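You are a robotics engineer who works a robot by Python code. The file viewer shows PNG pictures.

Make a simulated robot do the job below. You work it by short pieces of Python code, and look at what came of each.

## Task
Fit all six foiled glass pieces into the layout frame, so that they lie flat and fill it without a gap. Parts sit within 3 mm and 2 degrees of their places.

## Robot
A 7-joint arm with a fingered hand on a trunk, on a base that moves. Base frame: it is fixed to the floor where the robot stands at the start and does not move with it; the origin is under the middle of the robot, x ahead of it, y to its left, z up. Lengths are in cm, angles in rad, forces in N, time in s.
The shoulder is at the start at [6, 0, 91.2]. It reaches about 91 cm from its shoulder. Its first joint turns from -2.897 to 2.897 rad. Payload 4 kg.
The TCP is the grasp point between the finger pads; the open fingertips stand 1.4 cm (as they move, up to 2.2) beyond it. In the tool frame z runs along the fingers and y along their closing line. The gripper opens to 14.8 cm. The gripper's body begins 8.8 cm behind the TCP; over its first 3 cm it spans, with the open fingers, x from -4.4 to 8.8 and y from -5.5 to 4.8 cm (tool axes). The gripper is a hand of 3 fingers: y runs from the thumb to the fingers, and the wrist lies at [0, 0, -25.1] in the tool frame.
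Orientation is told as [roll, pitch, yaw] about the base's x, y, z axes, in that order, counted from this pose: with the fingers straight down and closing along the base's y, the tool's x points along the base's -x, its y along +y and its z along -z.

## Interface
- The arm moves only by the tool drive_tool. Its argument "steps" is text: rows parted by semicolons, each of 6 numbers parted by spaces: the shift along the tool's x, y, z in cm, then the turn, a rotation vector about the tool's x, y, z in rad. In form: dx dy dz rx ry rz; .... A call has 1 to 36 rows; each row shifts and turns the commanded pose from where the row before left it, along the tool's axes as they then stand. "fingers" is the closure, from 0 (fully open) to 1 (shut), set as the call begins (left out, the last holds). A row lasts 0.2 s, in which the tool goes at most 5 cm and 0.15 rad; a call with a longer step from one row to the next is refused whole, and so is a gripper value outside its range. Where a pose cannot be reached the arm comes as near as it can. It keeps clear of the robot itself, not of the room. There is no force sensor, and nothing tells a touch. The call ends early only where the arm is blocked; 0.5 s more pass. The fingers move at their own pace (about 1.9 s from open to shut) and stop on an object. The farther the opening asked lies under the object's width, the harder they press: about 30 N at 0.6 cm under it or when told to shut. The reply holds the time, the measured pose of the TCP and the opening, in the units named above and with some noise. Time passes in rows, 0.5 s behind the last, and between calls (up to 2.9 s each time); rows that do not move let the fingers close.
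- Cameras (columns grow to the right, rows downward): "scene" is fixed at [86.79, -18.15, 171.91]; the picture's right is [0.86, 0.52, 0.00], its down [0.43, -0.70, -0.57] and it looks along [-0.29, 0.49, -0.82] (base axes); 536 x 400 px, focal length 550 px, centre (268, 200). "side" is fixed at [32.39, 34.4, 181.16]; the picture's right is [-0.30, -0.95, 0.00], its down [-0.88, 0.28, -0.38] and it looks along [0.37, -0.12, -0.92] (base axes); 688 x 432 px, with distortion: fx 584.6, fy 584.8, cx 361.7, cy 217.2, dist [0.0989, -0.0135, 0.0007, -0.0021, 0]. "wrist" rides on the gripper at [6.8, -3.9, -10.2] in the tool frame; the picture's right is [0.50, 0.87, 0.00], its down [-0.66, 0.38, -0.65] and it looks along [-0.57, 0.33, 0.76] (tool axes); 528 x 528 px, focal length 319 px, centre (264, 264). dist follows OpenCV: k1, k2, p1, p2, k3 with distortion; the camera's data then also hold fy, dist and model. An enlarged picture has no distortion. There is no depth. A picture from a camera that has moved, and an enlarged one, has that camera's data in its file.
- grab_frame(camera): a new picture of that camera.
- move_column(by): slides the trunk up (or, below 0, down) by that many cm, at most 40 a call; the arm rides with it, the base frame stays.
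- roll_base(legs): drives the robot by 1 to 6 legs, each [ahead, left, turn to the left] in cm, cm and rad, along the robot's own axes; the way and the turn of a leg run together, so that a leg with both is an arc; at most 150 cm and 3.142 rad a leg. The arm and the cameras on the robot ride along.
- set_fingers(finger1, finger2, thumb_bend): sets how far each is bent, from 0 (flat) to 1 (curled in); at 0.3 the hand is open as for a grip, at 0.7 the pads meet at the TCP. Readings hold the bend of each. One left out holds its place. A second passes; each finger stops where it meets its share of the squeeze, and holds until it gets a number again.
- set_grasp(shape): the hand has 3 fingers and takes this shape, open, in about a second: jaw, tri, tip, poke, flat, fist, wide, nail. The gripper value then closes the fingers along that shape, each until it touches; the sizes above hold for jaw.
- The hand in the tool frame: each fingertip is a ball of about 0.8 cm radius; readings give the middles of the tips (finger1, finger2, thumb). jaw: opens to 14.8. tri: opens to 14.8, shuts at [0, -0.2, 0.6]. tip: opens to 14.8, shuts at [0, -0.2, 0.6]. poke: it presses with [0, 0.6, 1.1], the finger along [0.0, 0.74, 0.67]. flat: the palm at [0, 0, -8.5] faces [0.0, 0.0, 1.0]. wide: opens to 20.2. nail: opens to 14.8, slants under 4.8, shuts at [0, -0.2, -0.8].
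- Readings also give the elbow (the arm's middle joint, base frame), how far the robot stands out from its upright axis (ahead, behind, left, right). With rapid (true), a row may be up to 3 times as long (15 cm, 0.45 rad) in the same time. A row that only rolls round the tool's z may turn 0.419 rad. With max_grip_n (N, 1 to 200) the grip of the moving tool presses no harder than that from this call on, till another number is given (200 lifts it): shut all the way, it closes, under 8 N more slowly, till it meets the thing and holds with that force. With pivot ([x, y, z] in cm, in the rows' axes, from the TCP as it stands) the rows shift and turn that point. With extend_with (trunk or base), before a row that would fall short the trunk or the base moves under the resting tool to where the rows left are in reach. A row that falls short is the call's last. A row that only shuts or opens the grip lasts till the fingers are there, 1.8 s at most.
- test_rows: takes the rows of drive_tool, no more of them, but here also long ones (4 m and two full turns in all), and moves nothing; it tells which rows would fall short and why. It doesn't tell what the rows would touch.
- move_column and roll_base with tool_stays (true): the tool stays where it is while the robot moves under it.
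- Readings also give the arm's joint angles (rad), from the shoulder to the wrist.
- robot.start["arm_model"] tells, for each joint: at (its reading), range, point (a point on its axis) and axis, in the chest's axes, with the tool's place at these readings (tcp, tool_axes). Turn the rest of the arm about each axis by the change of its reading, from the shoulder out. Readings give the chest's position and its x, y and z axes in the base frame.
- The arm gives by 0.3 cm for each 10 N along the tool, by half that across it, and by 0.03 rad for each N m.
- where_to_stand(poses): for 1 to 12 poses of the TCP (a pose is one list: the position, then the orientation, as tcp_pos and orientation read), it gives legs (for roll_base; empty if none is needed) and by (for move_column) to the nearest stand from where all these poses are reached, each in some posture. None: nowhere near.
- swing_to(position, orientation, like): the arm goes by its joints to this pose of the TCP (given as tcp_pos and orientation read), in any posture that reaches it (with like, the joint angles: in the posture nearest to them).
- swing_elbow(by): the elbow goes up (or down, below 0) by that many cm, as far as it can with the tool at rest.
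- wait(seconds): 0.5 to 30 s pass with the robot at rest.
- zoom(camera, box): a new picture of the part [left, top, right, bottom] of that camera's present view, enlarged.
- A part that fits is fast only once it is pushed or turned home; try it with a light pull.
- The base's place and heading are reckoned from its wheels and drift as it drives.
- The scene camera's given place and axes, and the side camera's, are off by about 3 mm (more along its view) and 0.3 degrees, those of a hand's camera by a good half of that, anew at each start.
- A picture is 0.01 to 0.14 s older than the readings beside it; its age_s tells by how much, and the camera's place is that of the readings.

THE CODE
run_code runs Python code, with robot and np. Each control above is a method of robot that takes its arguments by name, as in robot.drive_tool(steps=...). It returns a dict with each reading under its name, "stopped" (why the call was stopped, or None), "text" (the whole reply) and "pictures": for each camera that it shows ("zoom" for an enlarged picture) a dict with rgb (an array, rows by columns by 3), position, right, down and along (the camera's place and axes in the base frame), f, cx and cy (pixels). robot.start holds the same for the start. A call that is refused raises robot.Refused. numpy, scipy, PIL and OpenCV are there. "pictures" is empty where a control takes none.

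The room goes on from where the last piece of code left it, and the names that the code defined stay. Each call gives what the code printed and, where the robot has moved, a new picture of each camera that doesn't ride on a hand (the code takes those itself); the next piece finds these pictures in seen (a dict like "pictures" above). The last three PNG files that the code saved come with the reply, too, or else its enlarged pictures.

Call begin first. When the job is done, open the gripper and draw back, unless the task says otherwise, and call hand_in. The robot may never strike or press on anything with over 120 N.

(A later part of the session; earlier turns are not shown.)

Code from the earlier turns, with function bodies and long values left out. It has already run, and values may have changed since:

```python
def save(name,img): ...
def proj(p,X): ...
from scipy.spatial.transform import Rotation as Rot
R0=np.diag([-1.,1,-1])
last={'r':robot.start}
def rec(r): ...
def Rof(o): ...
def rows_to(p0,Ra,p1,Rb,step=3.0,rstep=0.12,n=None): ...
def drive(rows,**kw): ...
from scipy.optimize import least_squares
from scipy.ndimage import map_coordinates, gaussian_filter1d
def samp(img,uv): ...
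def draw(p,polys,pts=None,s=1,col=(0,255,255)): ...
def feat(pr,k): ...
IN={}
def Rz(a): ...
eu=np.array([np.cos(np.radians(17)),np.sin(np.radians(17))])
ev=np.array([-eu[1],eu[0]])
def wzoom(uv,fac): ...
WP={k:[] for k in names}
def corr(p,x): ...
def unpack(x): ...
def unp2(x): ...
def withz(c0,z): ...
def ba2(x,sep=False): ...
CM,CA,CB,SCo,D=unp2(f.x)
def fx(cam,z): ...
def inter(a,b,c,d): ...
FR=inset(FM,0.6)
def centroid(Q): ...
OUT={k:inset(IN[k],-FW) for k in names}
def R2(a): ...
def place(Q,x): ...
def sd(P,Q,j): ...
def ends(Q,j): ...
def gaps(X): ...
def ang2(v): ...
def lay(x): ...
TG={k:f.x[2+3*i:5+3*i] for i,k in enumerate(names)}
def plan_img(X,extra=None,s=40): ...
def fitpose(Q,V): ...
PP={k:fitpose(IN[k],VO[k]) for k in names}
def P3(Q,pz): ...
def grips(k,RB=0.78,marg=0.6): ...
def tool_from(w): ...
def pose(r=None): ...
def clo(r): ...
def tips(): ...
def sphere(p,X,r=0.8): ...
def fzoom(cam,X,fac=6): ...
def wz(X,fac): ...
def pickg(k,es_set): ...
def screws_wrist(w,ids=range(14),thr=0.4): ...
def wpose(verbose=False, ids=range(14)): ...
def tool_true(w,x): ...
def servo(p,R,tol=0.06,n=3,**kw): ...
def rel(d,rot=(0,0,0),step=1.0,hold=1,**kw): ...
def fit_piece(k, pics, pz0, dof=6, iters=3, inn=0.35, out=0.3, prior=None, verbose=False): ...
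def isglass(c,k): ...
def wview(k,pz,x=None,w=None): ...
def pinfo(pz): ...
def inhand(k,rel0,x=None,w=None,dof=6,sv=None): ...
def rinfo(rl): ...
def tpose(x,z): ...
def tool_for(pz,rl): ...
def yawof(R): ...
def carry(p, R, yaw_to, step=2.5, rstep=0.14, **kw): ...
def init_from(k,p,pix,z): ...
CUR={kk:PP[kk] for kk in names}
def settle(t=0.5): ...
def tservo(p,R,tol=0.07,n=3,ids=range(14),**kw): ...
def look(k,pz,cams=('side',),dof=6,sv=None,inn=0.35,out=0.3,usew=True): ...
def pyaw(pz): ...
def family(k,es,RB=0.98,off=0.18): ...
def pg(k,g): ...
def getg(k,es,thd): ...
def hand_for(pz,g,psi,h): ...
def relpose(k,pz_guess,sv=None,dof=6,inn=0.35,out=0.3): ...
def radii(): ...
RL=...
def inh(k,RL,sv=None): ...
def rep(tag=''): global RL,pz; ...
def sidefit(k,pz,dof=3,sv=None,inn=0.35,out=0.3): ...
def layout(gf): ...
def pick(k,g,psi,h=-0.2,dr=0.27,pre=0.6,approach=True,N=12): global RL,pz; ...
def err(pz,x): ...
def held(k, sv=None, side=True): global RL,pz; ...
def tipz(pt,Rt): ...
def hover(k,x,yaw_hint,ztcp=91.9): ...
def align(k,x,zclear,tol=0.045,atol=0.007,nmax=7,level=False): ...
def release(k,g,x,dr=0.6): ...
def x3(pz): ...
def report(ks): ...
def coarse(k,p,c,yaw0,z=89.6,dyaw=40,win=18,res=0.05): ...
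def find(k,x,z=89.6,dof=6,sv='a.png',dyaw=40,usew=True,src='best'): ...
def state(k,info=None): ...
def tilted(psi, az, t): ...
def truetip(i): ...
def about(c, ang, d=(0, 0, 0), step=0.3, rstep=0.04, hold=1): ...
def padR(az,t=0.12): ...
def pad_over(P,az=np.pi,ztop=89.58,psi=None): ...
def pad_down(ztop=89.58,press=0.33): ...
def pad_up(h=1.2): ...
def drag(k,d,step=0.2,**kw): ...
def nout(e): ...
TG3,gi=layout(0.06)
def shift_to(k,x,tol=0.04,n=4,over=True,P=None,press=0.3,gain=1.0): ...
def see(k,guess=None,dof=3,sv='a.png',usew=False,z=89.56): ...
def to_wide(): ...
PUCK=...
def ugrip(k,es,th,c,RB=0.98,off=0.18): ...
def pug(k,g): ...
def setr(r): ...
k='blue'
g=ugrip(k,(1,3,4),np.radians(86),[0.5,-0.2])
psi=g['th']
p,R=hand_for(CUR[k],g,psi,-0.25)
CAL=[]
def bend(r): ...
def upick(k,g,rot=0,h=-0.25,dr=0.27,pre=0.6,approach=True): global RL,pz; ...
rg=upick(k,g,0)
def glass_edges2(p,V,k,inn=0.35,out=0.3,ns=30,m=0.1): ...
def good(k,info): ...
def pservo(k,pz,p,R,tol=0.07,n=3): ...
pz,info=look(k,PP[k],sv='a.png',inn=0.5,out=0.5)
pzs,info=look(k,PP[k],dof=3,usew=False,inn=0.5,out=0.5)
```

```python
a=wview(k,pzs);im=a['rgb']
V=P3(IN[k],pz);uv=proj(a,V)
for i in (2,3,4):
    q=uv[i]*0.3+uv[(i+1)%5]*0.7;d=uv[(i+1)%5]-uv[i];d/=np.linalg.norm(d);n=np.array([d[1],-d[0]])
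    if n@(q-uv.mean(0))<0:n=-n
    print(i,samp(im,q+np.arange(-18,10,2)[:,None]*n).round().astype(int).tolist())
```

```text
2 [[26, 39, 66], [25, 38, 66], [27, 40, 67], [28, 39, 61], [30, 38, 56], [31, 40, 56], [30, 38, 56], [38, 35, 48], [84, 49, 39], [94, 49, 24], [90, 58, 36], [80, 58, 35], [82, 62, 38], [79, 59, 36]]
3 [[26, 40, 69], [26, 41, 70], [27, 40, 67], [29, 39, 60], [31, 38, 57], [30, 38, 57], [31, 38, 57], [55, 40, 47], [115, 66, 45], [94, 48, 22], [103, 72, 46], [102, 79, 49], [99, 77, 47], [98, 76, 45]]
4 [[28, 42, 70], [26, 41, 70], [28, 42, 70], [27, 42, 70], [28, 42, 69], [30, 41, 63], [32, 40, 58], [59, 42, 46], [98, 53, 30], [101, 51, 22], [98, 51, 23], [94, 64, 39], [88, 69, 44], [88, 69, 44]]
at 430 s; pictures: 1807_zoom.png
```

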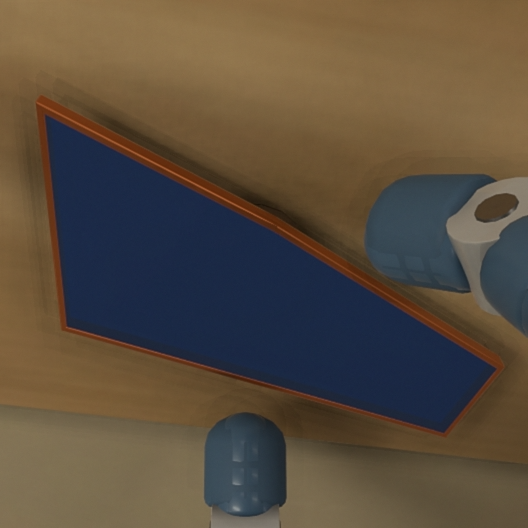

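```python
def isglass(c,k):
    r,g,b=c[...,0]+1,c[...,1]+1,c[...,2]+1
    return {'green':(g>1.12*r)&(g>1.2*b),'blue':(b>1.5*r)&(b>1.36*g),'red':(r>2.6*g)&(r>2.2*b)&(g<1.55*b),'purple':(b>1.25*g)&(r>1.15*g),
            'yellow':(g>0.68*r)&(g<1.05*r)&(b<0.42*g),'orange':(r>1.7*g)&(g>1.75*b)}[k]
ims=[]
for kk in ('blue','red','yellow','orange'):
    for z in WP[kk]:
        q=corr(z,CM);pz_,Es,info=fit_piece(kk,[q],PP[kk],dof=4,inn=0.45,out=0.4);print(kk,info,(pz_[1]-PP[kk][1]).round(2),round(np.degrees(pyaw(pz_)),2))
        if kk in('yellow','orange'): ims.append(draw(q,[],np.vstack(Es[0])))
save('b.png',np.vstack([np.hstack(ims[:3]),np.hstack(ims[3:6])]))
pz,info=look(k,pzs,sv='a.png',dof=4);print(pinfo(pz),info)
pzs,info=look(k,pzs,dof=3,usew=False);print(pinfo(pzs),info);CUR[k]=pzs
```

```text
blue {'n': [[30, 30, 30, 30, 30]], 'med': 0.003} [-0.01  0.11  0.  ] 0.04
blue {'n': [[30, 30, 30, 30, 30]], 'med': 0.0038} [ 0.01 -0.03  0.15] -0.07
blue {'n': [[30, 30, 30, 30, 30]], 'med': 0.0013} [ 0.   -0.02 -0.04] 0.07
red {'n': [[30, 30, 30, 30]], 'med': 0.0025} [ 0.04  0.1  -0.04] -0.1
red {'n': [[28, 30, 30, 25]], 'med': 0.0036} [-0.04  0.    0.08] 0.04
yellow {'n': [[30, 30, 30, 30]], 'med': 0.0031} [-0.04  0.07  0.05] -0.91
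yellow {'n': [[30, 30, 30, 30]], 'med': 0.0062} [-0.   -0.03 -0.08] -0.53
orange {'n': [[30, 28, 30, 30]], 'med': 0.0041} [-0.03  0.    0.11] -0.15
orange {'n': [[30, 30, 30, 30]], 'med': 0.0029} [-0.01 -0.03  0.2 ] -0.17
orange {'n': [[30, 30, 30, 30]], 'med': 0.0074} [0.33 0.04 0.27] -0.37
orange {'n': [[24, 30, 30, 7]], 'med': 0.0028} [ 0.03 -0.03 -0.03] -0.06
c [64.421 44.385 90.333] yaw 2.36 deg tilt [0. 0.] deg {'n': [[2, 30, 30, 21, 0], [30, 30, 30, 30, 30]], 'med': 0.0045}
c [64.467 44.404 90.187] yaw 2.44 deg tilt [0. 0.] deg {'n': [[2, 30, 30, 21, 0]], 'med': 0.0055}
at 430 s; pictures: b.png, a.png
```

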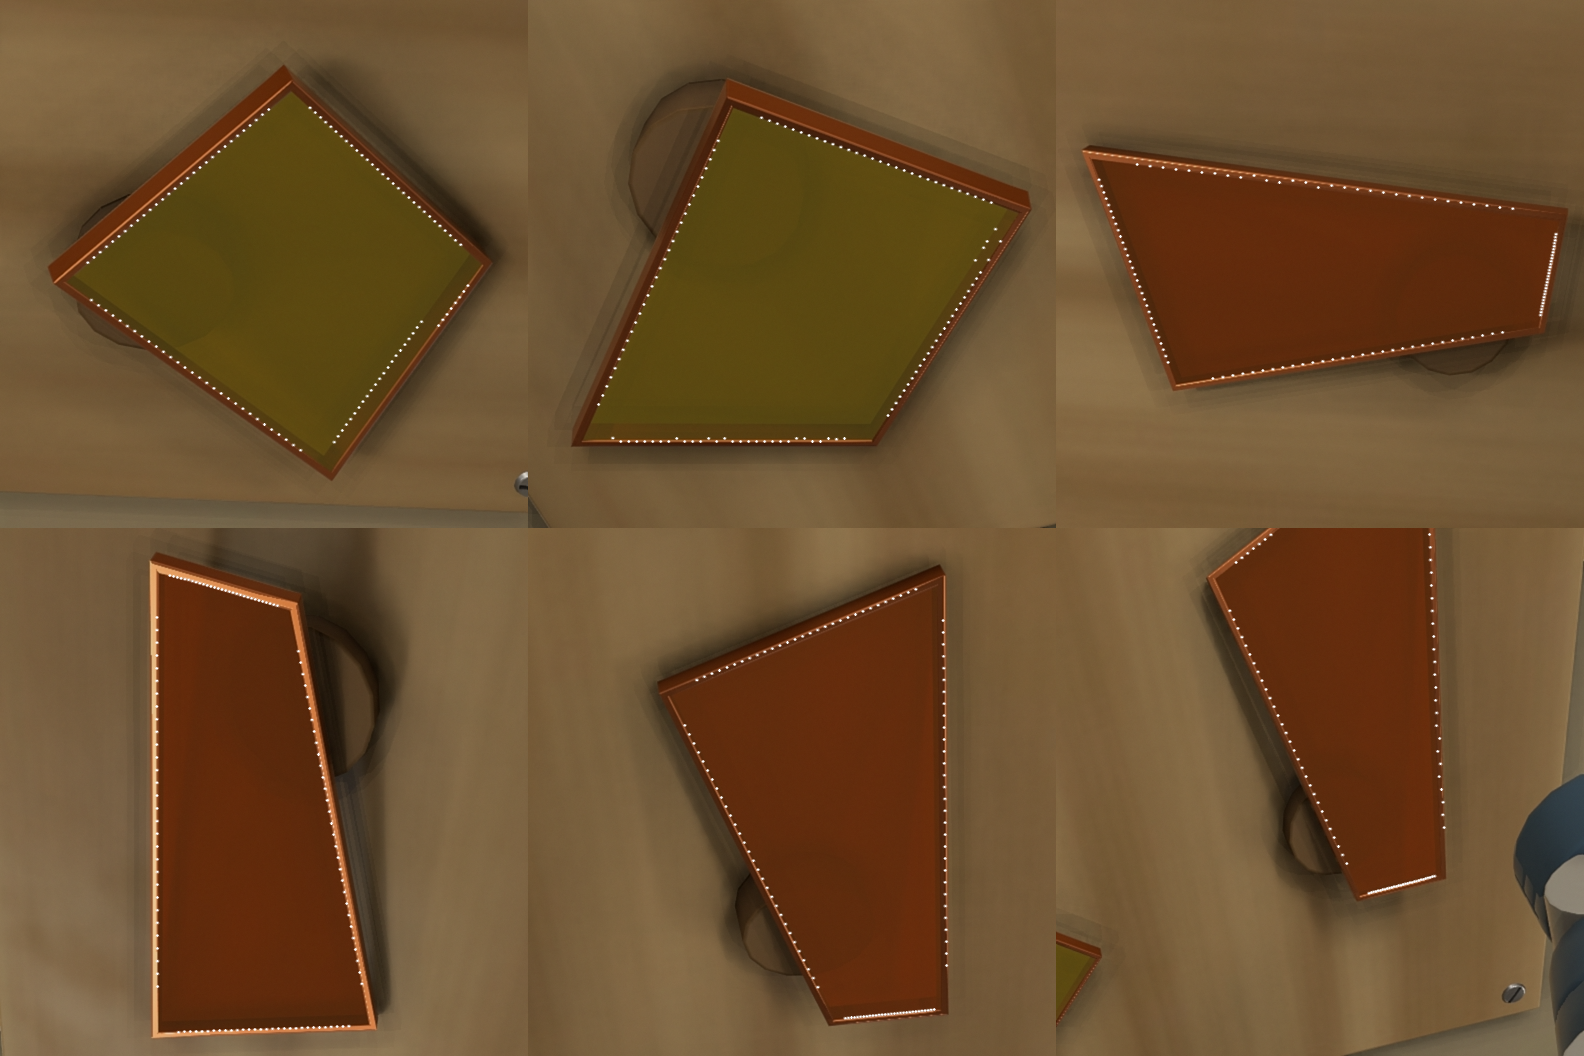

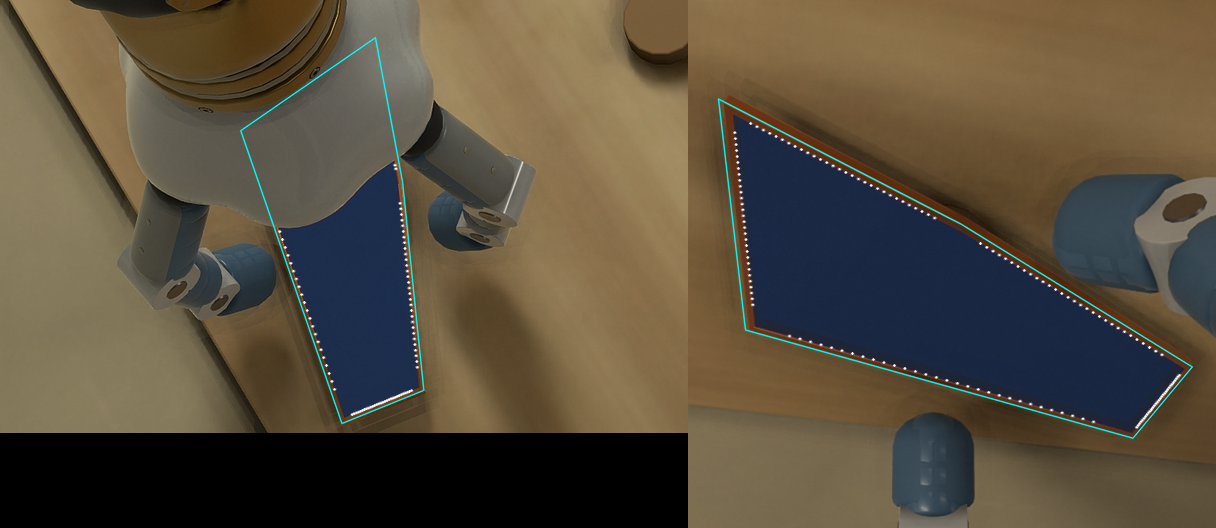

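```python
p,R=hand_for(CUR[k],g,psi,-0.25)
print(pservo(k,CUR[k],p+[0,0,1.5],R,n=3,tol=0.1))
rel([0,0,-1.5],step=0.4)
rg=upick(k,g,0,approach=False)
assert 0.15<RL[1][2]<0.5
rel([0,0,0.35],step=0.15);rep('lifted')
settle(2);rep('wait');settle(2);rep('wait')
```

```text
(array([-0.005, -0.058, -0.062]), {'n': [[30, 30, 30, 30, 30]], 'med': 0.0031})
at (array([0.   , 0.01 , 0.033]), {'n': [[30, 30, 30, 30, 30]], 'med': 0.0032})
pre rel c [ 0.152  0.509 -0.386] yaw -86.07 deg tilt [ 0.7  -0.29] deg {'n': [[30, 30, 30, 30, 30]], 'med': 0.0016} (array([3.59, 4.03, 6.12]), array([0.57, 0.61, 0.64]), 7.01)
touch 432.4 rel c [ 0.157  0.504 -0.382] yaw -86.11 deg tilt [ 0.76 -0.2 ] deg z 90.15 [[30, 30, 30, 30, 30]] (array([2.98, 3.55, 5.58]), array([0.53, 0.58, 0.54]), 6.07)
closed 433.7 rel c [ 0.102  0.427 -0.369] yaw -87.49 deg tilt [-0.6   0.03] deg z 90.16 [[30, 30, 30, 30, 30]] (array([2.79, 3.16, 5.34]), array([0.64, 0.6 , 0.63]), 5.76)
planned [2.956 3.412 5.549]
lifted 435.0 rel c [ 0.22   0.412 -0.747] yaw -89.20 deg tilt [1.23 0.09] deg z 90.14 [[30, 26, 30, 30, 30]] (array([2.76, 3.32, 5.49]), array([0.64, 0.65, 0.6 ]), 5.76)
wait 437.0 rel c [ 0.146  0.373 -0.724] yaw -92.24 deg tilt [1.72 0.14] deg z 90.14 [[30, 25, 30, 28, 30]] (array([2.77, 3.22, 5.42]), array([0.62, 0.6 , 0.58]), 5.82)
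wait 439.0 rel c [ 0.153  0.371 -0.723] yaw -92.15 deg tilt [1.77 0.21] deg z 90.14 [[30, 25, 30, 28, 30]] (array([2.77, 3.22, 5.42]), array([0.62, 0.6 , 0.58]), 5.82)
at 439 s; pictures: scene, side, b.png, a.png
```

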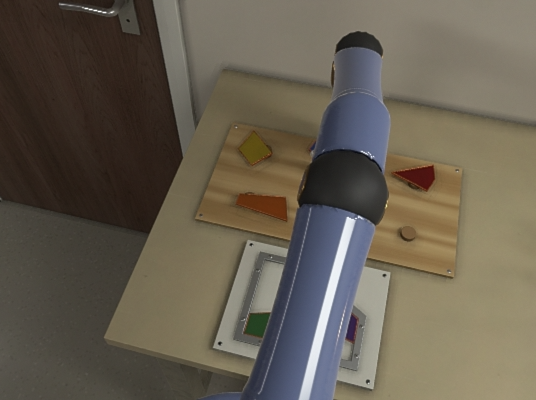

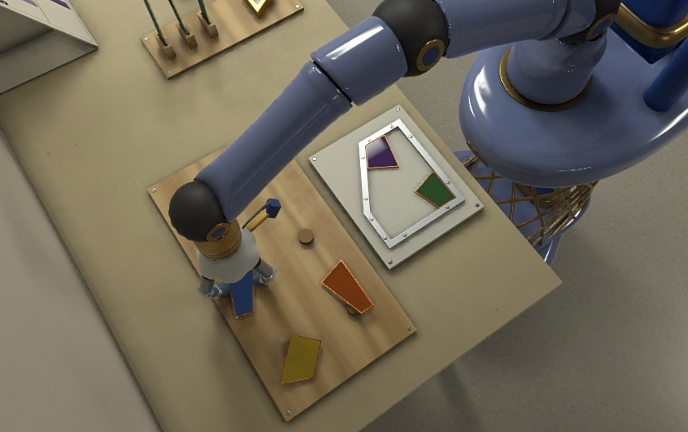

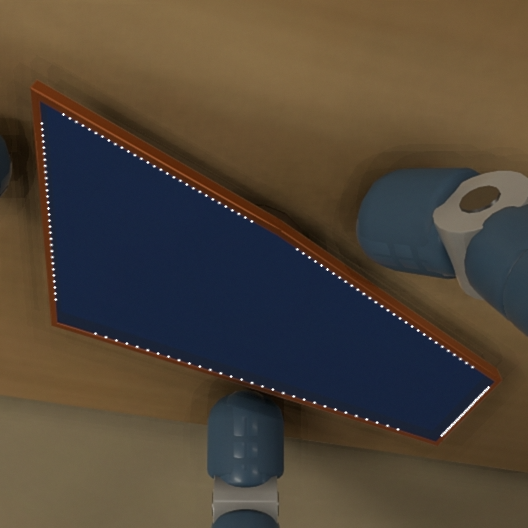

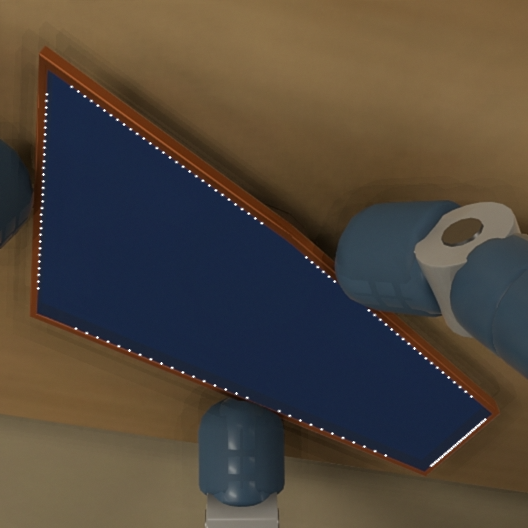

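```python
def overlap(k,RL,rad,zt=0.6):
    U=np.array([[np.cos(np.radians(30)),np.sin(np.radians(30))],[-np.cos(np.radians(30)),np.sin(np.radians(30))],[0,-1]])
    B=np.c_[U*(np.array(rad)+0.18)[:,None],np.full(3,zt)]
    Bp=(B-RL[1])@RL[0]
    D=np.array([sd(Bp[:,:2],OUT[k],e) for e in range(len(OUT[k]))])
    return (0.98-D.max(0)).round(2),D.argmax(0),Bp[:,2].round(2)
def mkRL(c,yawd): return R0@Rz(np.radians(yawd)),R0@np.array(c)
print('blue touch',overlap('blue',mkRL([0.157,0.504,-0.382],-86.11),[2.98,3.55,5.58]))
print('blue closed',overlap('blue',mkRL([0.102,0.427,-0.369],-87.49),[2.79,3.16,5.34]))
print('blue lifted',overlap('blue',mkRL([0.22,0.412,-0.747],-89.2),[2.76,3.32,5.49]))
print('blue final',overlap('blue',RL,[2.77,3.22,5.42]))
print('purple 3.4',overlap('purple',mkRL([0.054,-0.152,-0.388],-156.44),[3.42,3.43,3.53]))
print('purple 3.2',overlap('purple',mkRL([0.109,-0.178,-0.386],-156.9),[3.29,3.39,3.31]))
print('purple 3.04',overlap('purple',mkRL([0.216,-0.389,-0.299],-156.1),[2.86,3.04,3.19]))
print('purple light',overlap('purple',mkRL([0.247,-0.416,-0.402],-155.72),[3.05,3.26,3.42]))
print('purple carry',overlap('purple',mkRL([0.13,-0.22,-0.308],-155.83),[3.16,3.2,3.08]))
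print('green',overlap('green',mkRL([-0.223,0.312,-0.638],36.71),[3.15,3.0,2.88]))
print(last['r']['fingertips'])
tp=tips();save('a.png',np.clip(np.hstack([wz(tp[i]*0.75+0.25*pz[1],3.5)['rgb'] for i in range(3)])*1.5,0,255).astype(np.uint8))
```

```text
blue touch (array([-0.02, -0.13, -0.03]), array([1, 3, 4]), array([-0.22, -0.22, -0.22]))
blue closed (array([0.19, 0.18, 0.19]), array([1, 3, 4]), array([-0.23, -0.23, -0.23]))
blue lifted (array([0.08, 0.19, 0.04]), array([1, 3, 4]), array([0.15, 0.15, 0.15]))
blue final (array([0.1 , 0.28, 0.02]), array([1, 3, 4]), array([0.04, 0.21, 0.1 ]))
purple 3.4 (array([-0.06, -0.03, -0.13]), array([0, 1, 3]), array([-0.21, -0.21, -0.21]))
purple 3.2 (array([0.02, 0.02, 0.09]), array([0, 1, 3]), array([-0.21, -0.21, -0.21]))
purple 3.04 (array([0.22, 0.27, 0.34]), array([0, 1, 3]), array([-0.3, -0.3, -0.3]))
purple light (array([-0.01,  0.07,  0.13]), array([0, 1, 3]), array([-0.2, -0.2, -0.2]))
purple carry (array([0.09, 0.2 , 0.31]), array([0, 1, 3]), array([-0.29, -0.29, -0.29]))
green (array([0.25, 0.11, 0.23]), array([2, 0, 1]), array([0.04, 0.04, 0.04]))
[[2.35, 1.46, 0.62], [-2.84, 1.52, 0.6], [-0.01, -5.42, 0.58]]
at 439 s; pictures: a.png
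```

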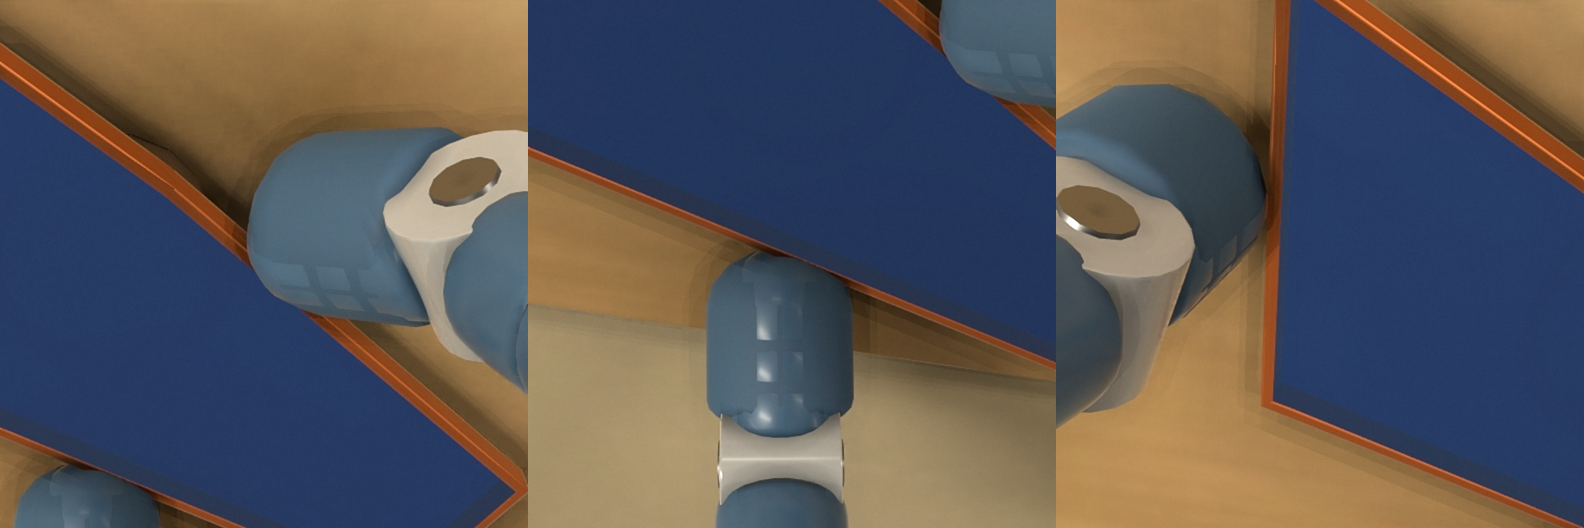

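```python
setr(rg+0.9)
pzs,info=look(k,(Rz(np.radians(-3.7)),CUR[k][1]),dof=3,usew=False,inn=0.6,out=0.6);print(pinfo(pzs),info);CUR[k]=pzs
print('com to puck',np.linalg.norm(pzs[1][:2]-PUCK[k]))
def conc(k,g):
    Q=OUT[k];d=np.roll(Q,-1,0)-Q;d=d/np.linalg.norm(d,axis=1)[:,None];N=np.c_[-d[:,1],d[:,0]][g['es']]
    f=np.linalg.svd(N.T)[2][2];f=f/f[np.argmax(np.abs(f))]
    return f,(f*(g['B'][:,0]*N[:,1]-g['B'][:,1]*N[:,0])).sum()
print(conc(k,g))
for c in ([0.8,-0.1],[0.5,0.0],[0.5,-0.2]):
    for th in (86,88,90,92,94):
        g_=ugrip(k,(1,3,4),np.radians(th),c);print(c,th,conc(k,g_),g_['r'].round(2),g_['mis'].round(),g_['bary'].round(2),(np.linalg.norm(P3(g_['B'],CUR[k])[:,:2]-PUCK[k],axis=1)-2.27).round(2))
```

```text
c [64.515 44.504 90.187] yaw -3.65 deg tilt [0. 0.] deg {'n': [[0, 30, 30, 17, 0]], 'med': 0.0032}
com to puck 0.8717561207072031
(array([1.   , 0.912, 0.237]), np.float64(0.4745510328967629))
[0.8, -0.1] 86 (array([1.   , 0.912, 0.237]), np.float64(0.544142826648198)) [3.12 3.32 5.21] [-24.  23. -22.] [0.43 0.44 0.13] [0.47 1.65 3.32]
[0.8, -0.1] 88 (array([1.   , 0.912, 0.237]), np.float64(0.24971212018619038)) [3.08 3.37 5.14] [-22.  25. -20.] [0.43 0.44 0.13] [0.41 1.69 3.27]
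[0.8, -0.1] 90 (array([1.   , 0.912, 0.237]), np.float64(-0.0442565118312202)) [3.03 3.44 5.07] [-20.  27. -18.] [0.43 0.43 0.13] [0.37 1.74 3.22]
[0.8, -0.1] 92 (array([1.   , 0.912, 0.237]), np.float64(-0.3388700160150711)) [3.   3.5  5.02] [-18.  29. -16.] [0.44 0.43 0.14] [0.33 1.79 3.19]
[0.8, -0.1] 94 (array([1.   , 0.912, 0.237]), np.float64(-0.6352525293099147)) [2.96 3.58 4.97] [-16.  31. -14.] [0.44 0.42 0.14] [0.29 1.85 3.16]
[0.5, 0.0] 86 (array([1.   , 0.912, 0.237]), np.float64(0.6324840634200188)) [3.17 3.19 5.48] [-24.  23. -22.] [0.41 0.42 0.17] [0.63 1.73 3.3 ]
[0.5, 0.0] 88 (array([1.   , 0.912, 0.237]), np.float64(0.33821338295542913)) [3.12 3.25 5.41] [-22.  25. -20.] [0.41 0.41 0.17] [0.56 1.77 3.24]
[0.5, 0.0] 90 (array([1.   , 0.912, 0.237]), np.float64(0.04466081738104566)) [3.08 3.31 5.34] [-20.  27. -18.] [0.42 0.41 0.17] [0.5  1.83 3.2 ]
[0.5, 0.0] 92 (array([1.   , 0.912, 0.237]), np.float64(-0.2492753902899928)) [3.04 3.37 5.28] [-18.  29. -16.] [0.42 0.4  0.18] [0.45 1.88 3.17]
[0.5, 0.0] 94 (array([1.   , 0.912, 0.237]), np.float64(-0.5447108308212022)) [3.01 3.45 5.23] [-16.  31. -14.] [0.43 0.39 0.18] [0.4  1.95 3.14]
[0.5, -0.2] 86 (array([1.   , 0.912, 0.237]), np.float64(0.4745510328967629)) [2.96 3.41 5.55] [-24.  23. -22.] [0.4  0.43 0.17] [0.57 1.76 3.36]
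[0.5, -0.2] 88 (array([1.   , 0.912, 0.237]), np.float64(0.18011453850042747)) [2.91 3.47 5.47] [-22.  25. -20.] [0.4  0.43 0.17] [0.51 1.81 3.3 ]
[0.5, -0.2] 90 (array([1.   , 0.912, 0.237]), np.float64(-0.11406362517641833)) [2.87 3.53 5.41] [-20.  27. -18.] [0.41 0.42 0.17] [0.46 1.87 3.25]
[0.5, -0.2] 92 (array([1.   , 0.912, 0.237]), np.float64(-0.40909309760319457)) [2.84 3.6  5.35] [-18.  29. -16.] [0.41 0.41 0.18] [0.41 1.94 3.2 ]
[0.5, -0.2] 94 (array([1.   , 0.912, 0.237]), np.float64(-0.7061033795629814)) [2.8  3.68 5.3 ] [-16.  31. -14.] [0.41 0.4  0.18] [0.37 2.01 3.17]
at 440 s; pictures: scene, side, 1856_zoom.png
```

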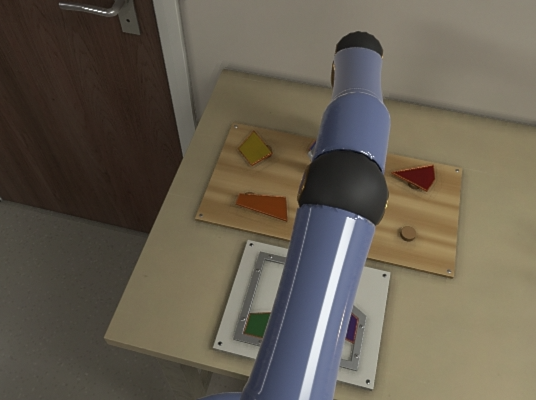

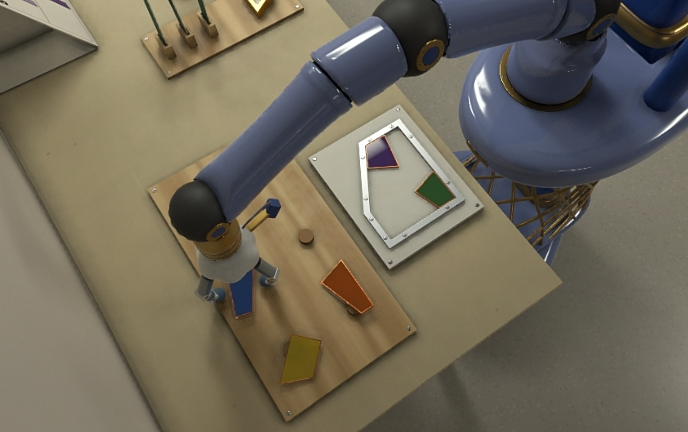

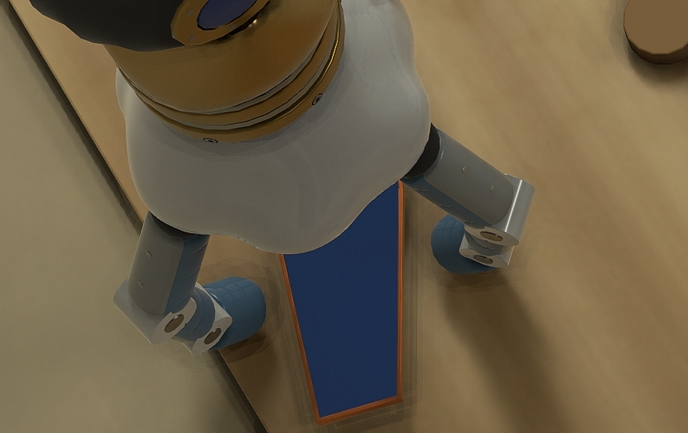

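```python
g=ugrip(k,(1,3,4),np.radians(90),[0.5,0.0])
def rep(tag=''):
    global RL,pz
    RL,pz,info=inh(k,RL,'a.png');rr=radii()
    print(tag,last['r']['time_s'],rinfo(RL),'z',pz[1][2].round(2),'rad',rr[0],rr[1],rr[2],'ov',overlap(k,RL,rr[0])[0],'' if good(k,info) else info)
p,R=hand_for(CUR[k],g,g['th'],-0.3);servo(p,R,n=1)
rg=upick(k,g,0,approach=False,h=-0.3,dr=0.6)
settle(1);rep('wait')
for j in range(3):
    rel([0,0,0.13]);rep('lift')
settle(2);rep('wait')
```

```text
at (array([ 0.003, -0.047,  0.02 ]), {'n': [[30, 30, 30, 30, 30]], 'med': 0.0029})
pre rel c [ 0.04   0.502 -0.318] yaw -89.75 deg tilt [0.32 0.3 ] deg {'n': [[30, 30, 30, 30, 30]], 'med': 0.0015} (array([3.83, 4.26, 6.72]), array([0.51, 0.63, 0.67]), 7.82)
touch 443.8 rel c [ 0.05   0.504 -0.319] yaw -89.75 deg tilt [0.34 0.32] deg z 90.2 rad [3.19 3.46 5.48] [0.56 0.56 0.61] 6.18 ov [-0.15 -0.09 -0.11] 
closed 444.9 rel c [-0.033  0.795 -0.36 ] yaw -90.45 deg tilt [1.13 2.46] deg z 90.2 rad [2.88 3.05 4.65] [0.76 0.67 0.61] 5.27 ov [0.27 0.21 0.37] 
planned [3.08  3.307 5.341]
wait 445.9 rel c [-0.006  0.815 -0.345] yaw -90.70 deg tilt [1.71 2.66] deg z 90.2 rad [2.88 3.07 4.65] [0.76 0.66 0.61] 5.24 ov [0.25 0.22 0.35] 
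lift 446.7 rel c [ 0.012  0.836 -0.395] yaw -90.86 deg tilt [1.42 3.21] deg z 90.35 rad [3.   3.07 4.66] [0.79 0.66 0.51] 5.24 ov [0.12 0.25 0.32] 
lift 447.2 rel c [ 0.01   0.837 -0.393] yaw -90.87 deg tilt [1.44 3.22] deg z 90.14 rad [3.   3.07 4.66] [0.79 0.66 0.51] 5.24 ov [0.13 0.24 0.32] 
lift 447.7 rel c [ 0.01   0.837 -0.393] yaw -90.87 deg tilt [1.44 3.23] deg z 90.47 rad [3.   3.07 4.66] [0.79 0.66 0.51] 5.24 ov [0.13 0.24 0.32] 
wait 449.7 rel c [ 0.01   0.837 -0.395] yaw -90.86 deg tilt [1.43 3.22] deg z 90.46 rad [3.   3.07 4.66] [0.79 0.66 0.51] 5.24 ov [0.13 0.24 0.32]
at 450 s; pictures: scene, side, b.png, a.png
```

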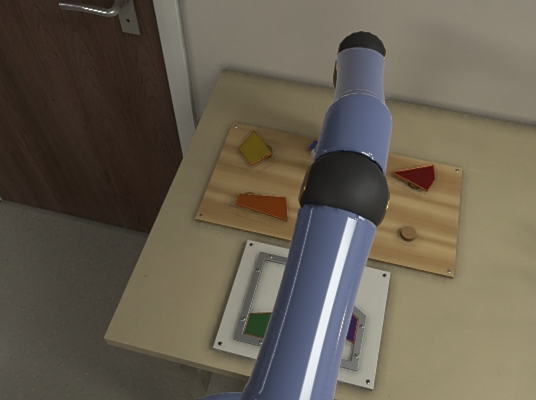

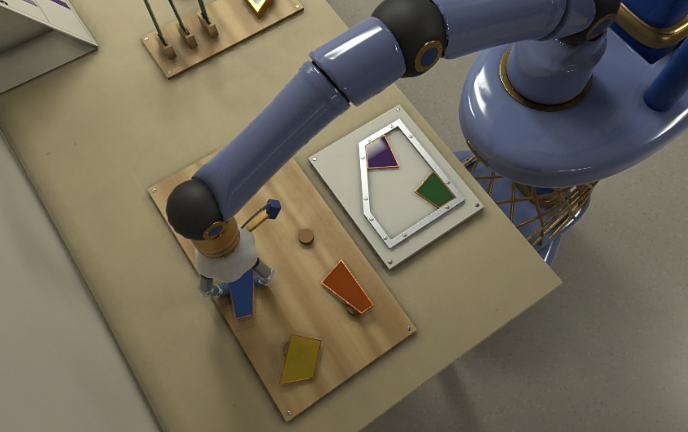

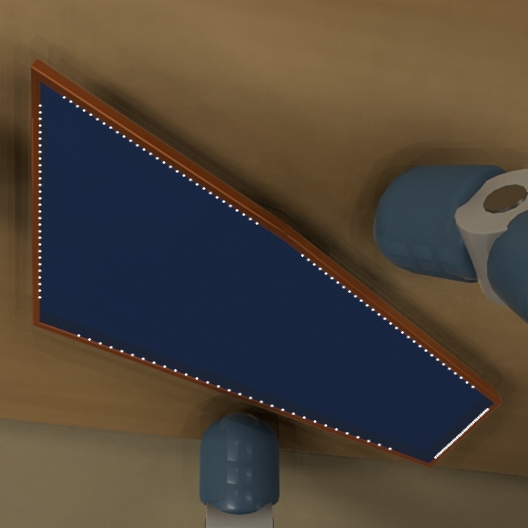

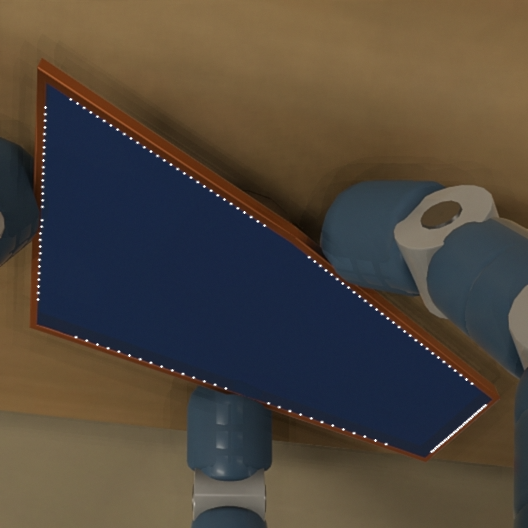

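```python
rel([0,0,0.5],step=0.2);rep('lift')
drive([[0,0,0,0,0,0.1]]*2+[[0,0,0,0,0,-0.1]]*4+[[0,0,0,0,0,0.1]]*2);rep('turn')
z0=RL[1][2];assert z0<0.46
rel([0,0,92.1-pose()[0][2]],step=0.4);rep('up')
assert RL[1][2]<0.47
xl=TG3[k].copy();xl[:2]+=0.8*eu-0.8*ev
# keep the hand upright: only yaw and position follow the piece
def hover(k,x,yaw_hint,ztcp=92.1,via=None):
    ry=np.arctan2((R0@RL[0])[1,0],(R0@RL[0])[0,0]);y=x[2]-ry;y+=2*np.pi*np.round((yaw_hint-y)/(2*np.pi))
    R=Rof([0,0,y]);p=np.r_[x[:2]-(R@RL[1])[:2],ztcp];carry(p,R,y)
hover(k,xl,-1.4);drive([[0]*6])
pz,pt,Rt,info=held(k,'c.png');print(last['r']['time_s'],rinfo(RL),pinfo(pz),info,'err',err(pz,xl),tipz(pt,Rt),radii())
ex=[(q[:2],1.0,(0,0,0)) for q in tips()]
save('b.png',plan_img({'green':x3(CUR['green']),'purple':x3(CUR['purple']),'blue':x3(pz)},ex))
```

```text
lift 450.7 rel c [ 0.01   0.838 -0.394] yaw -90.88 deg tilt [1.46 3.25] deg z 91.05 rad [3.   3.07 4.66] [0.79 0.66 0.51] 5.24 ov [0.13 0.24 0.32] 
turn 452.7 rel c [ 0.015  0.856 -0.388] yaw -90.91 deg tilt [1.71 3.23] deg z 91.04 rad [3.   3.07 4.66] [0.79 0.66 0.51] 5.25 ov [0.13 0.25 0.3 ] 
up 453.4 rel c [ 0.018  0.857 -0.389] yaw -90.92 deg tilt [1.7  3.25] deg z 91.57 rad [3.   3.07 4.66] [0.79 0.66 0.51] 5.25 ov [0.12 0.25 0.3 ] 
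459.6 rel c [ 0.018  0.857 -0.389] yaw -90.92 deg tilt [1.7  3.25] deg c [78.083 10.815 91.675] yaw -166.28 deg tilt [ 3.54 -1.16] deg {'n': [[0, 0, 0, 0, 0], [0, 0, 0, 0, 0]], 'med': 0.0, 'screws': 6} err [0.116 0.197 0.001] [90.487 90.532 90.483] (array([2.39, 2.74, 4.97]), array([0.61, 0.54, 0.59]), 4.93)
at 460 s; pictures: scene, side, a.png, c.png, b.png
```

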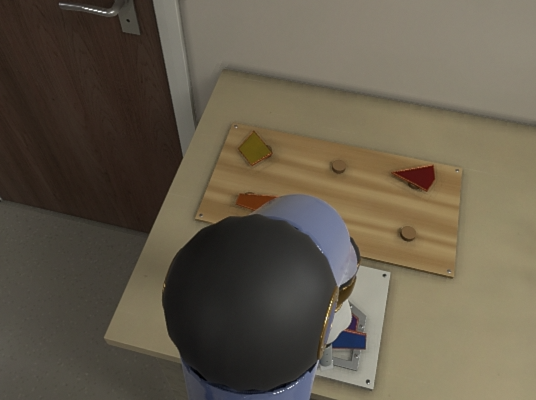

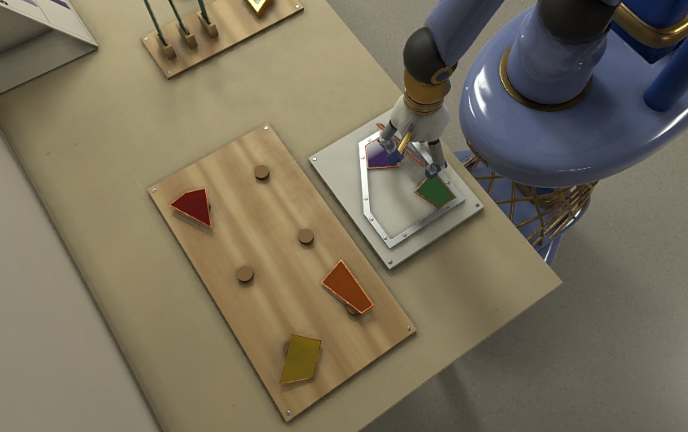

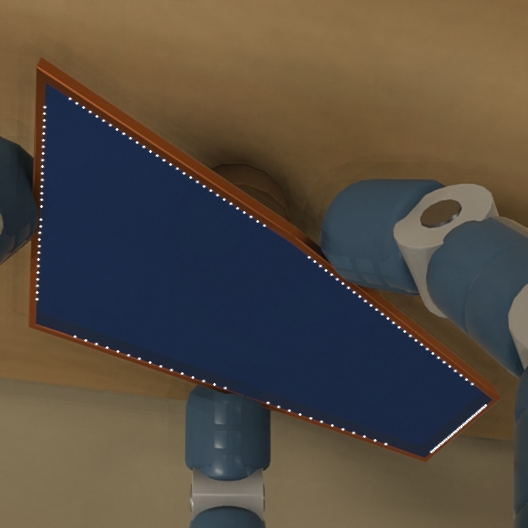

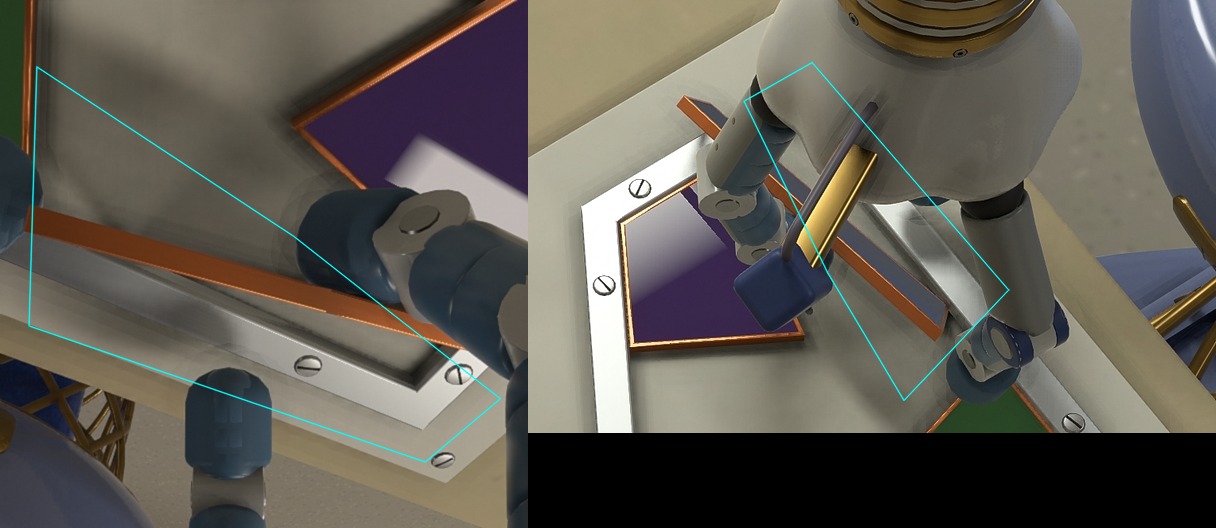

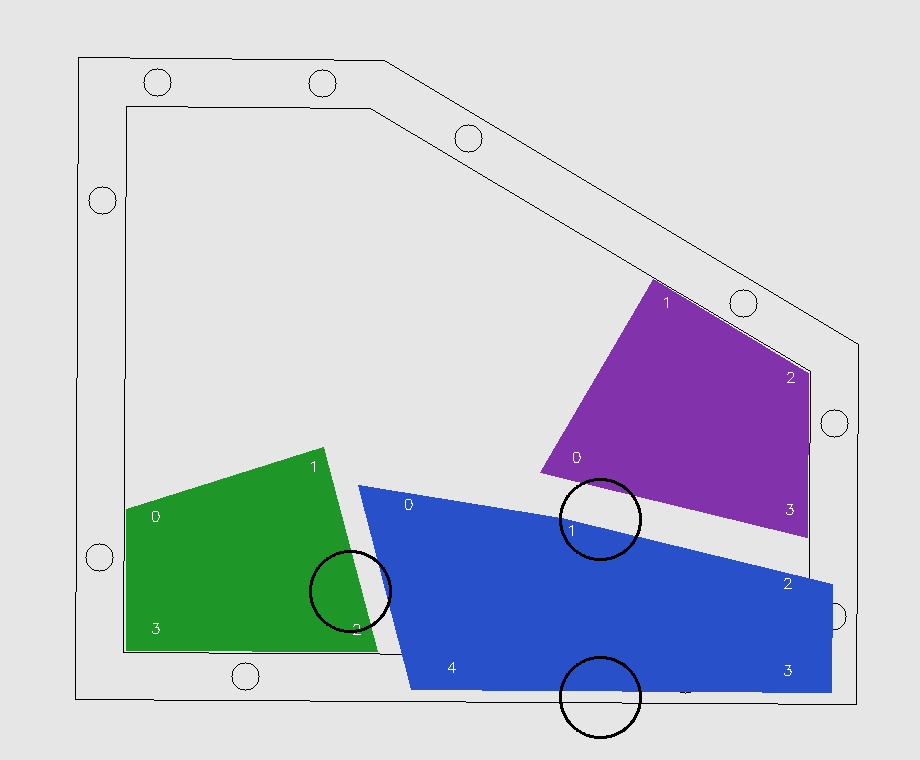

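```python
c0=np.array([78.2,12,91])
sA=fzoom('side',c0,4.5);sB=fzoom('scene',c0,4.5);w,x,n=wpose(True);sW=corr(wzoom((264,240),1.5),x)
pt,Rt=tool_true(w,x);tp=np.array(last['r']['fingertips'])@Rt.T+pt;print(tp,last['r']['joint angles'])
save('a.png',draw(sA,[sphere(sA,X) for X in tp],s=2));save('b.png',draw(sB,[sphere(sB,X) for X in tp],s=2));save('c.png',draw(sW,[sphere(sW,X) for X in tp],s=2))
```

```text
pnp [0, 1, 2, 8, 9, 10] [0.002 0.017 0.007 0.01  0.007 0.002] [ 0.005  0.083  0.075 -0.001  0.001  0.   ]
[[77.879 12.92  91.467]
 [79.191  8.684 91.512]
 [72.436  9.382 91.463]] [-0.382, 0.164, -0.468, 2.503, 0.15, 0.492, 1.4]
at 460 s; pictures: a.png, b.png, c.png
```

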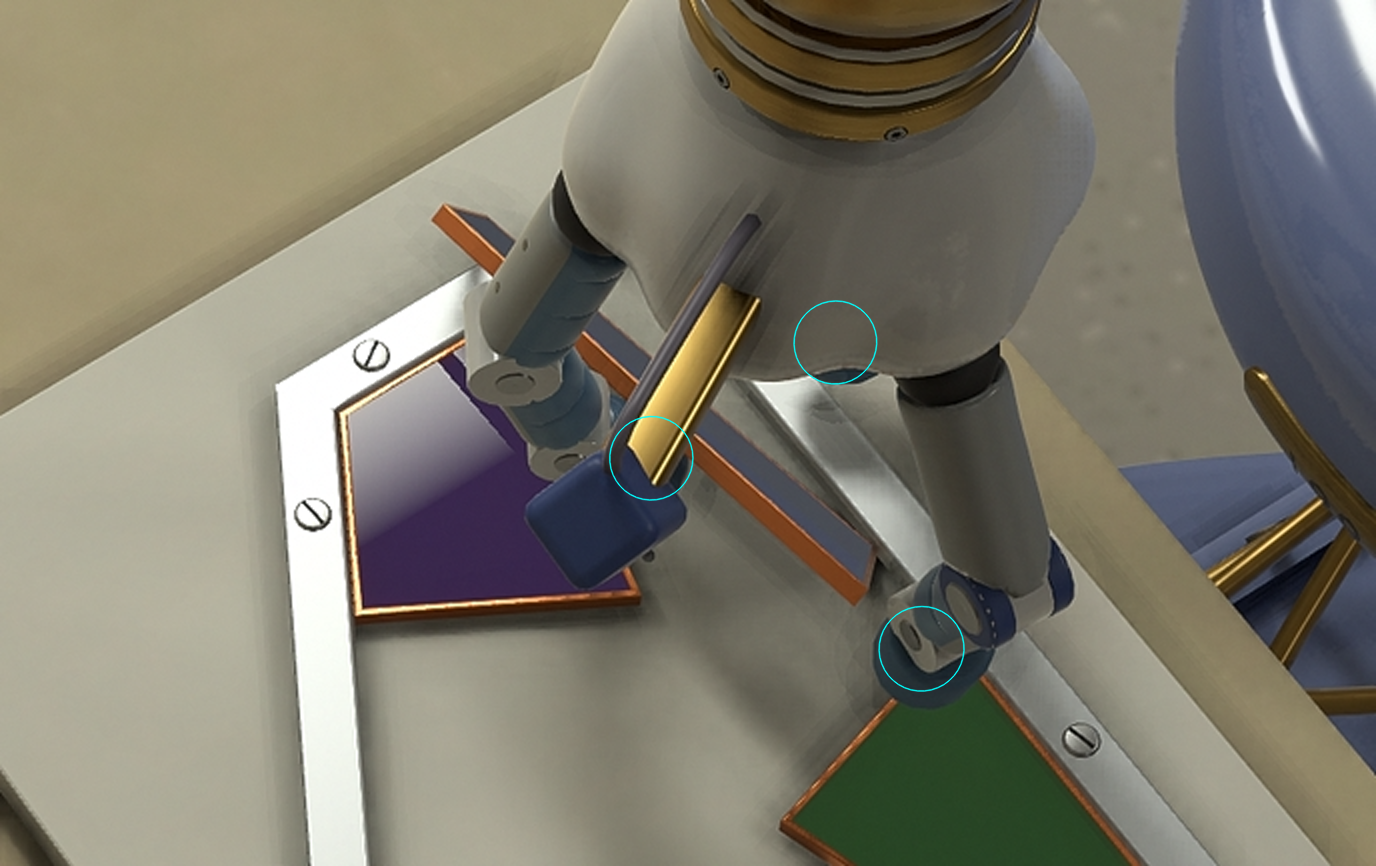

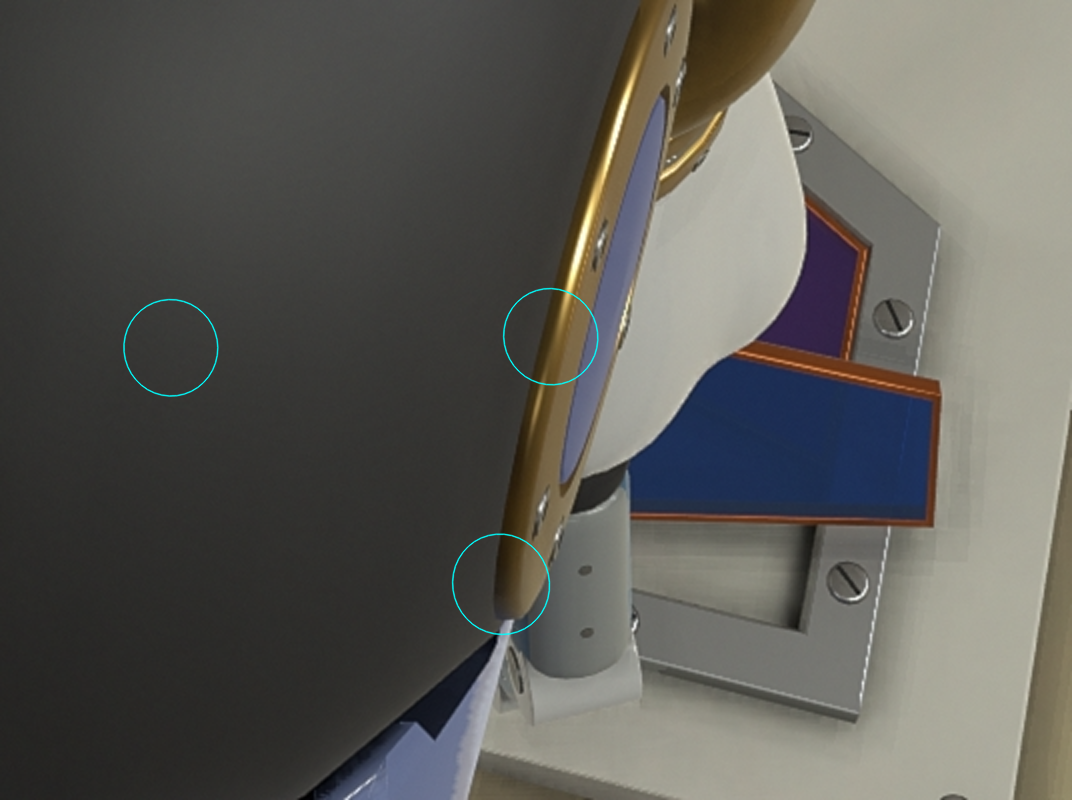

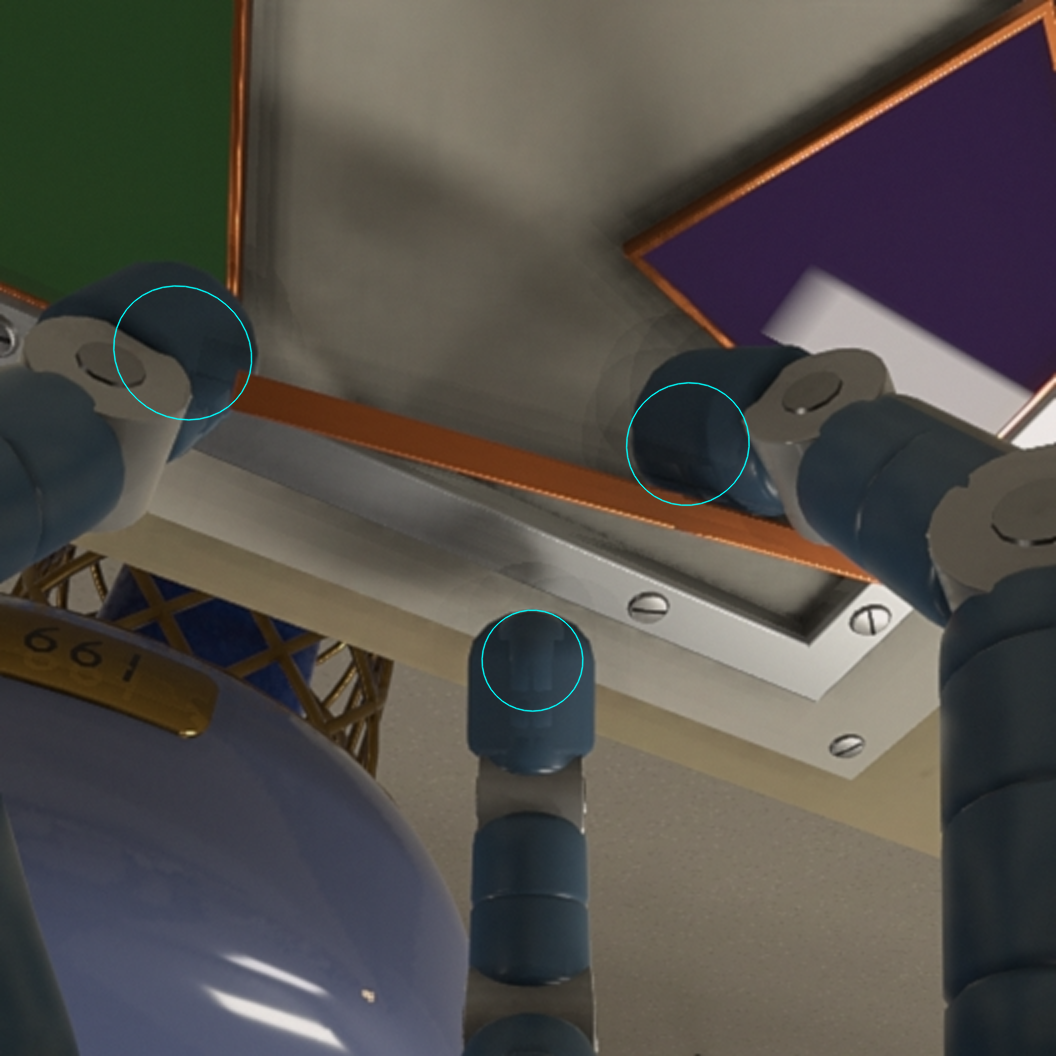

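```python
h2=lambda q:np.array(q)/2
obs=[(sA,2,(445,205)),(sA,3,(487,218)),(sA,0,(864,591)),(sA,4,(877,548)),(sB,2,(940,395)),(sB,3,(933,526)),(sW,0,(232,410)),(sW,1,(675,526))]
def mkp(x): return Rot.from_rotvec(x[3:]).as_matrix(),x[:3]
Rg=Rot.from_rotvec(np.r_[eu,0]*1.0).as_matrix()@Rz(TG['blue'][2])
f=least_squares(lambda x:np.concatenate([(proj(p_,P3(OUT['blue'],mkp(x))[i])[0]-h2(q))*np.linalg.norm(p_['position']-x[:3])/p_['f'] for p_,i,q in obs]),np.r_[78,12,91.5,Rot.from_matrix(Rg).as_rotvec()])
pzb=mkp(f.x);print(f.fun.round(2));Vb=P3(OUT['blue'],pzb);nb=pzb[0][:,2]
print('top',Vb,'\nbottom',Vb-0.4*nb,'\nnormal',nb,np.degrees(np.arccos(nb[2])),'com',pzb[1]-0.2*nb)
B0=FR[1]
def UV(X): X=np.atleast_2d(X);e1=(FR[0]-FR[1])/np.linalg.norm(FR[0]-FR[1]);return np.c_[(X[:,:2]-B0)@e1,(X[:,:2]-B0)@np.array([-e1[1],e1[0]])]
print(UV(Vb-0.4*nb),UV(tp))
print('tips in piece frame',(tp-pzb[1])@pzb[0]);print(OUT['blue'])
```

```text
[-0.04  0.   -0.   -0.02  0.02 -0.05  0.02  0.03  0.02 -0.   -0.02  0.01 -0.01 -0.03 -0.01  0.  ]
top [[72.945 10.565 93.663]
 [77.632 12.631 93.244]
 [84.052 15.134 92.217]
 [84.849 13.893 89.946]
 [75.638  8.887 89.462]] 
bottom [[72.793 10.865 93.446]
 [77.48  12.931 93.027]
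 [83.9   15.433 92.   ]
 [84.697 14.193 89.729]
 [75.487  9.187 89.245]] 
normal [ 0.379 -0.75   0.542] 57.146279372910215 com [78.768 12.075 91.314]
[[ 6.513  2.777]
 [11.596  3.415]
 [18.463  3.976]
 [18.872  2.559]
 [ 8.614  0.398]] [[11.975  3.291]
 [12.019 -1.144]
 [ 5.747  1.458]]
tips in piece frame [[ 0.408 -0.757 -1.087]
 [ 1.161  1.573  2.611]
 [ 6.864 -0.408 -0.5  ]]
[[ 5.864 -2.699]
 [ 0.751 -2.172]
 [-6.1   -0.913]
 [-6.237  1.791]
 [ 4.244  2.31 ]]
at 460 s; pictures: none, as the robot has not moved
```

```python
rec(robot.set_fingers(finger2=float(bend(5.8)),thumb_bend=float(bend(6.5))));settle();print(radii())
dn=np.array([-0.451,0.893,0])
rel(dn*0.5+[0,0,-0.68],step=0.1)
ims=[fzoom('side',c0,4.5)['rgb']];wi=[wzoom((264,240),1.5)['rgb']]
rel(dn*1.2,step=0.1)
ims.append(fzoom('side',c0,4.5)['rgb']);wi.append(wzoom((264,240),1.5)['rgb'])
save('a.png',np.hstack(ims));save('b.png',np.hstack(wi));print(tips())
```

```text
(array([2.39, 5.93, 6.71]), array([0.61, 0.61, 0.6 ]), 6.74)
[[77.074 14.276 90.64 ]
 [80.646  7.779 90.62 ]
 [69.961 10.253 90.63 ]]
at 466 s; pictures: scene, side, a.png, b.png
```

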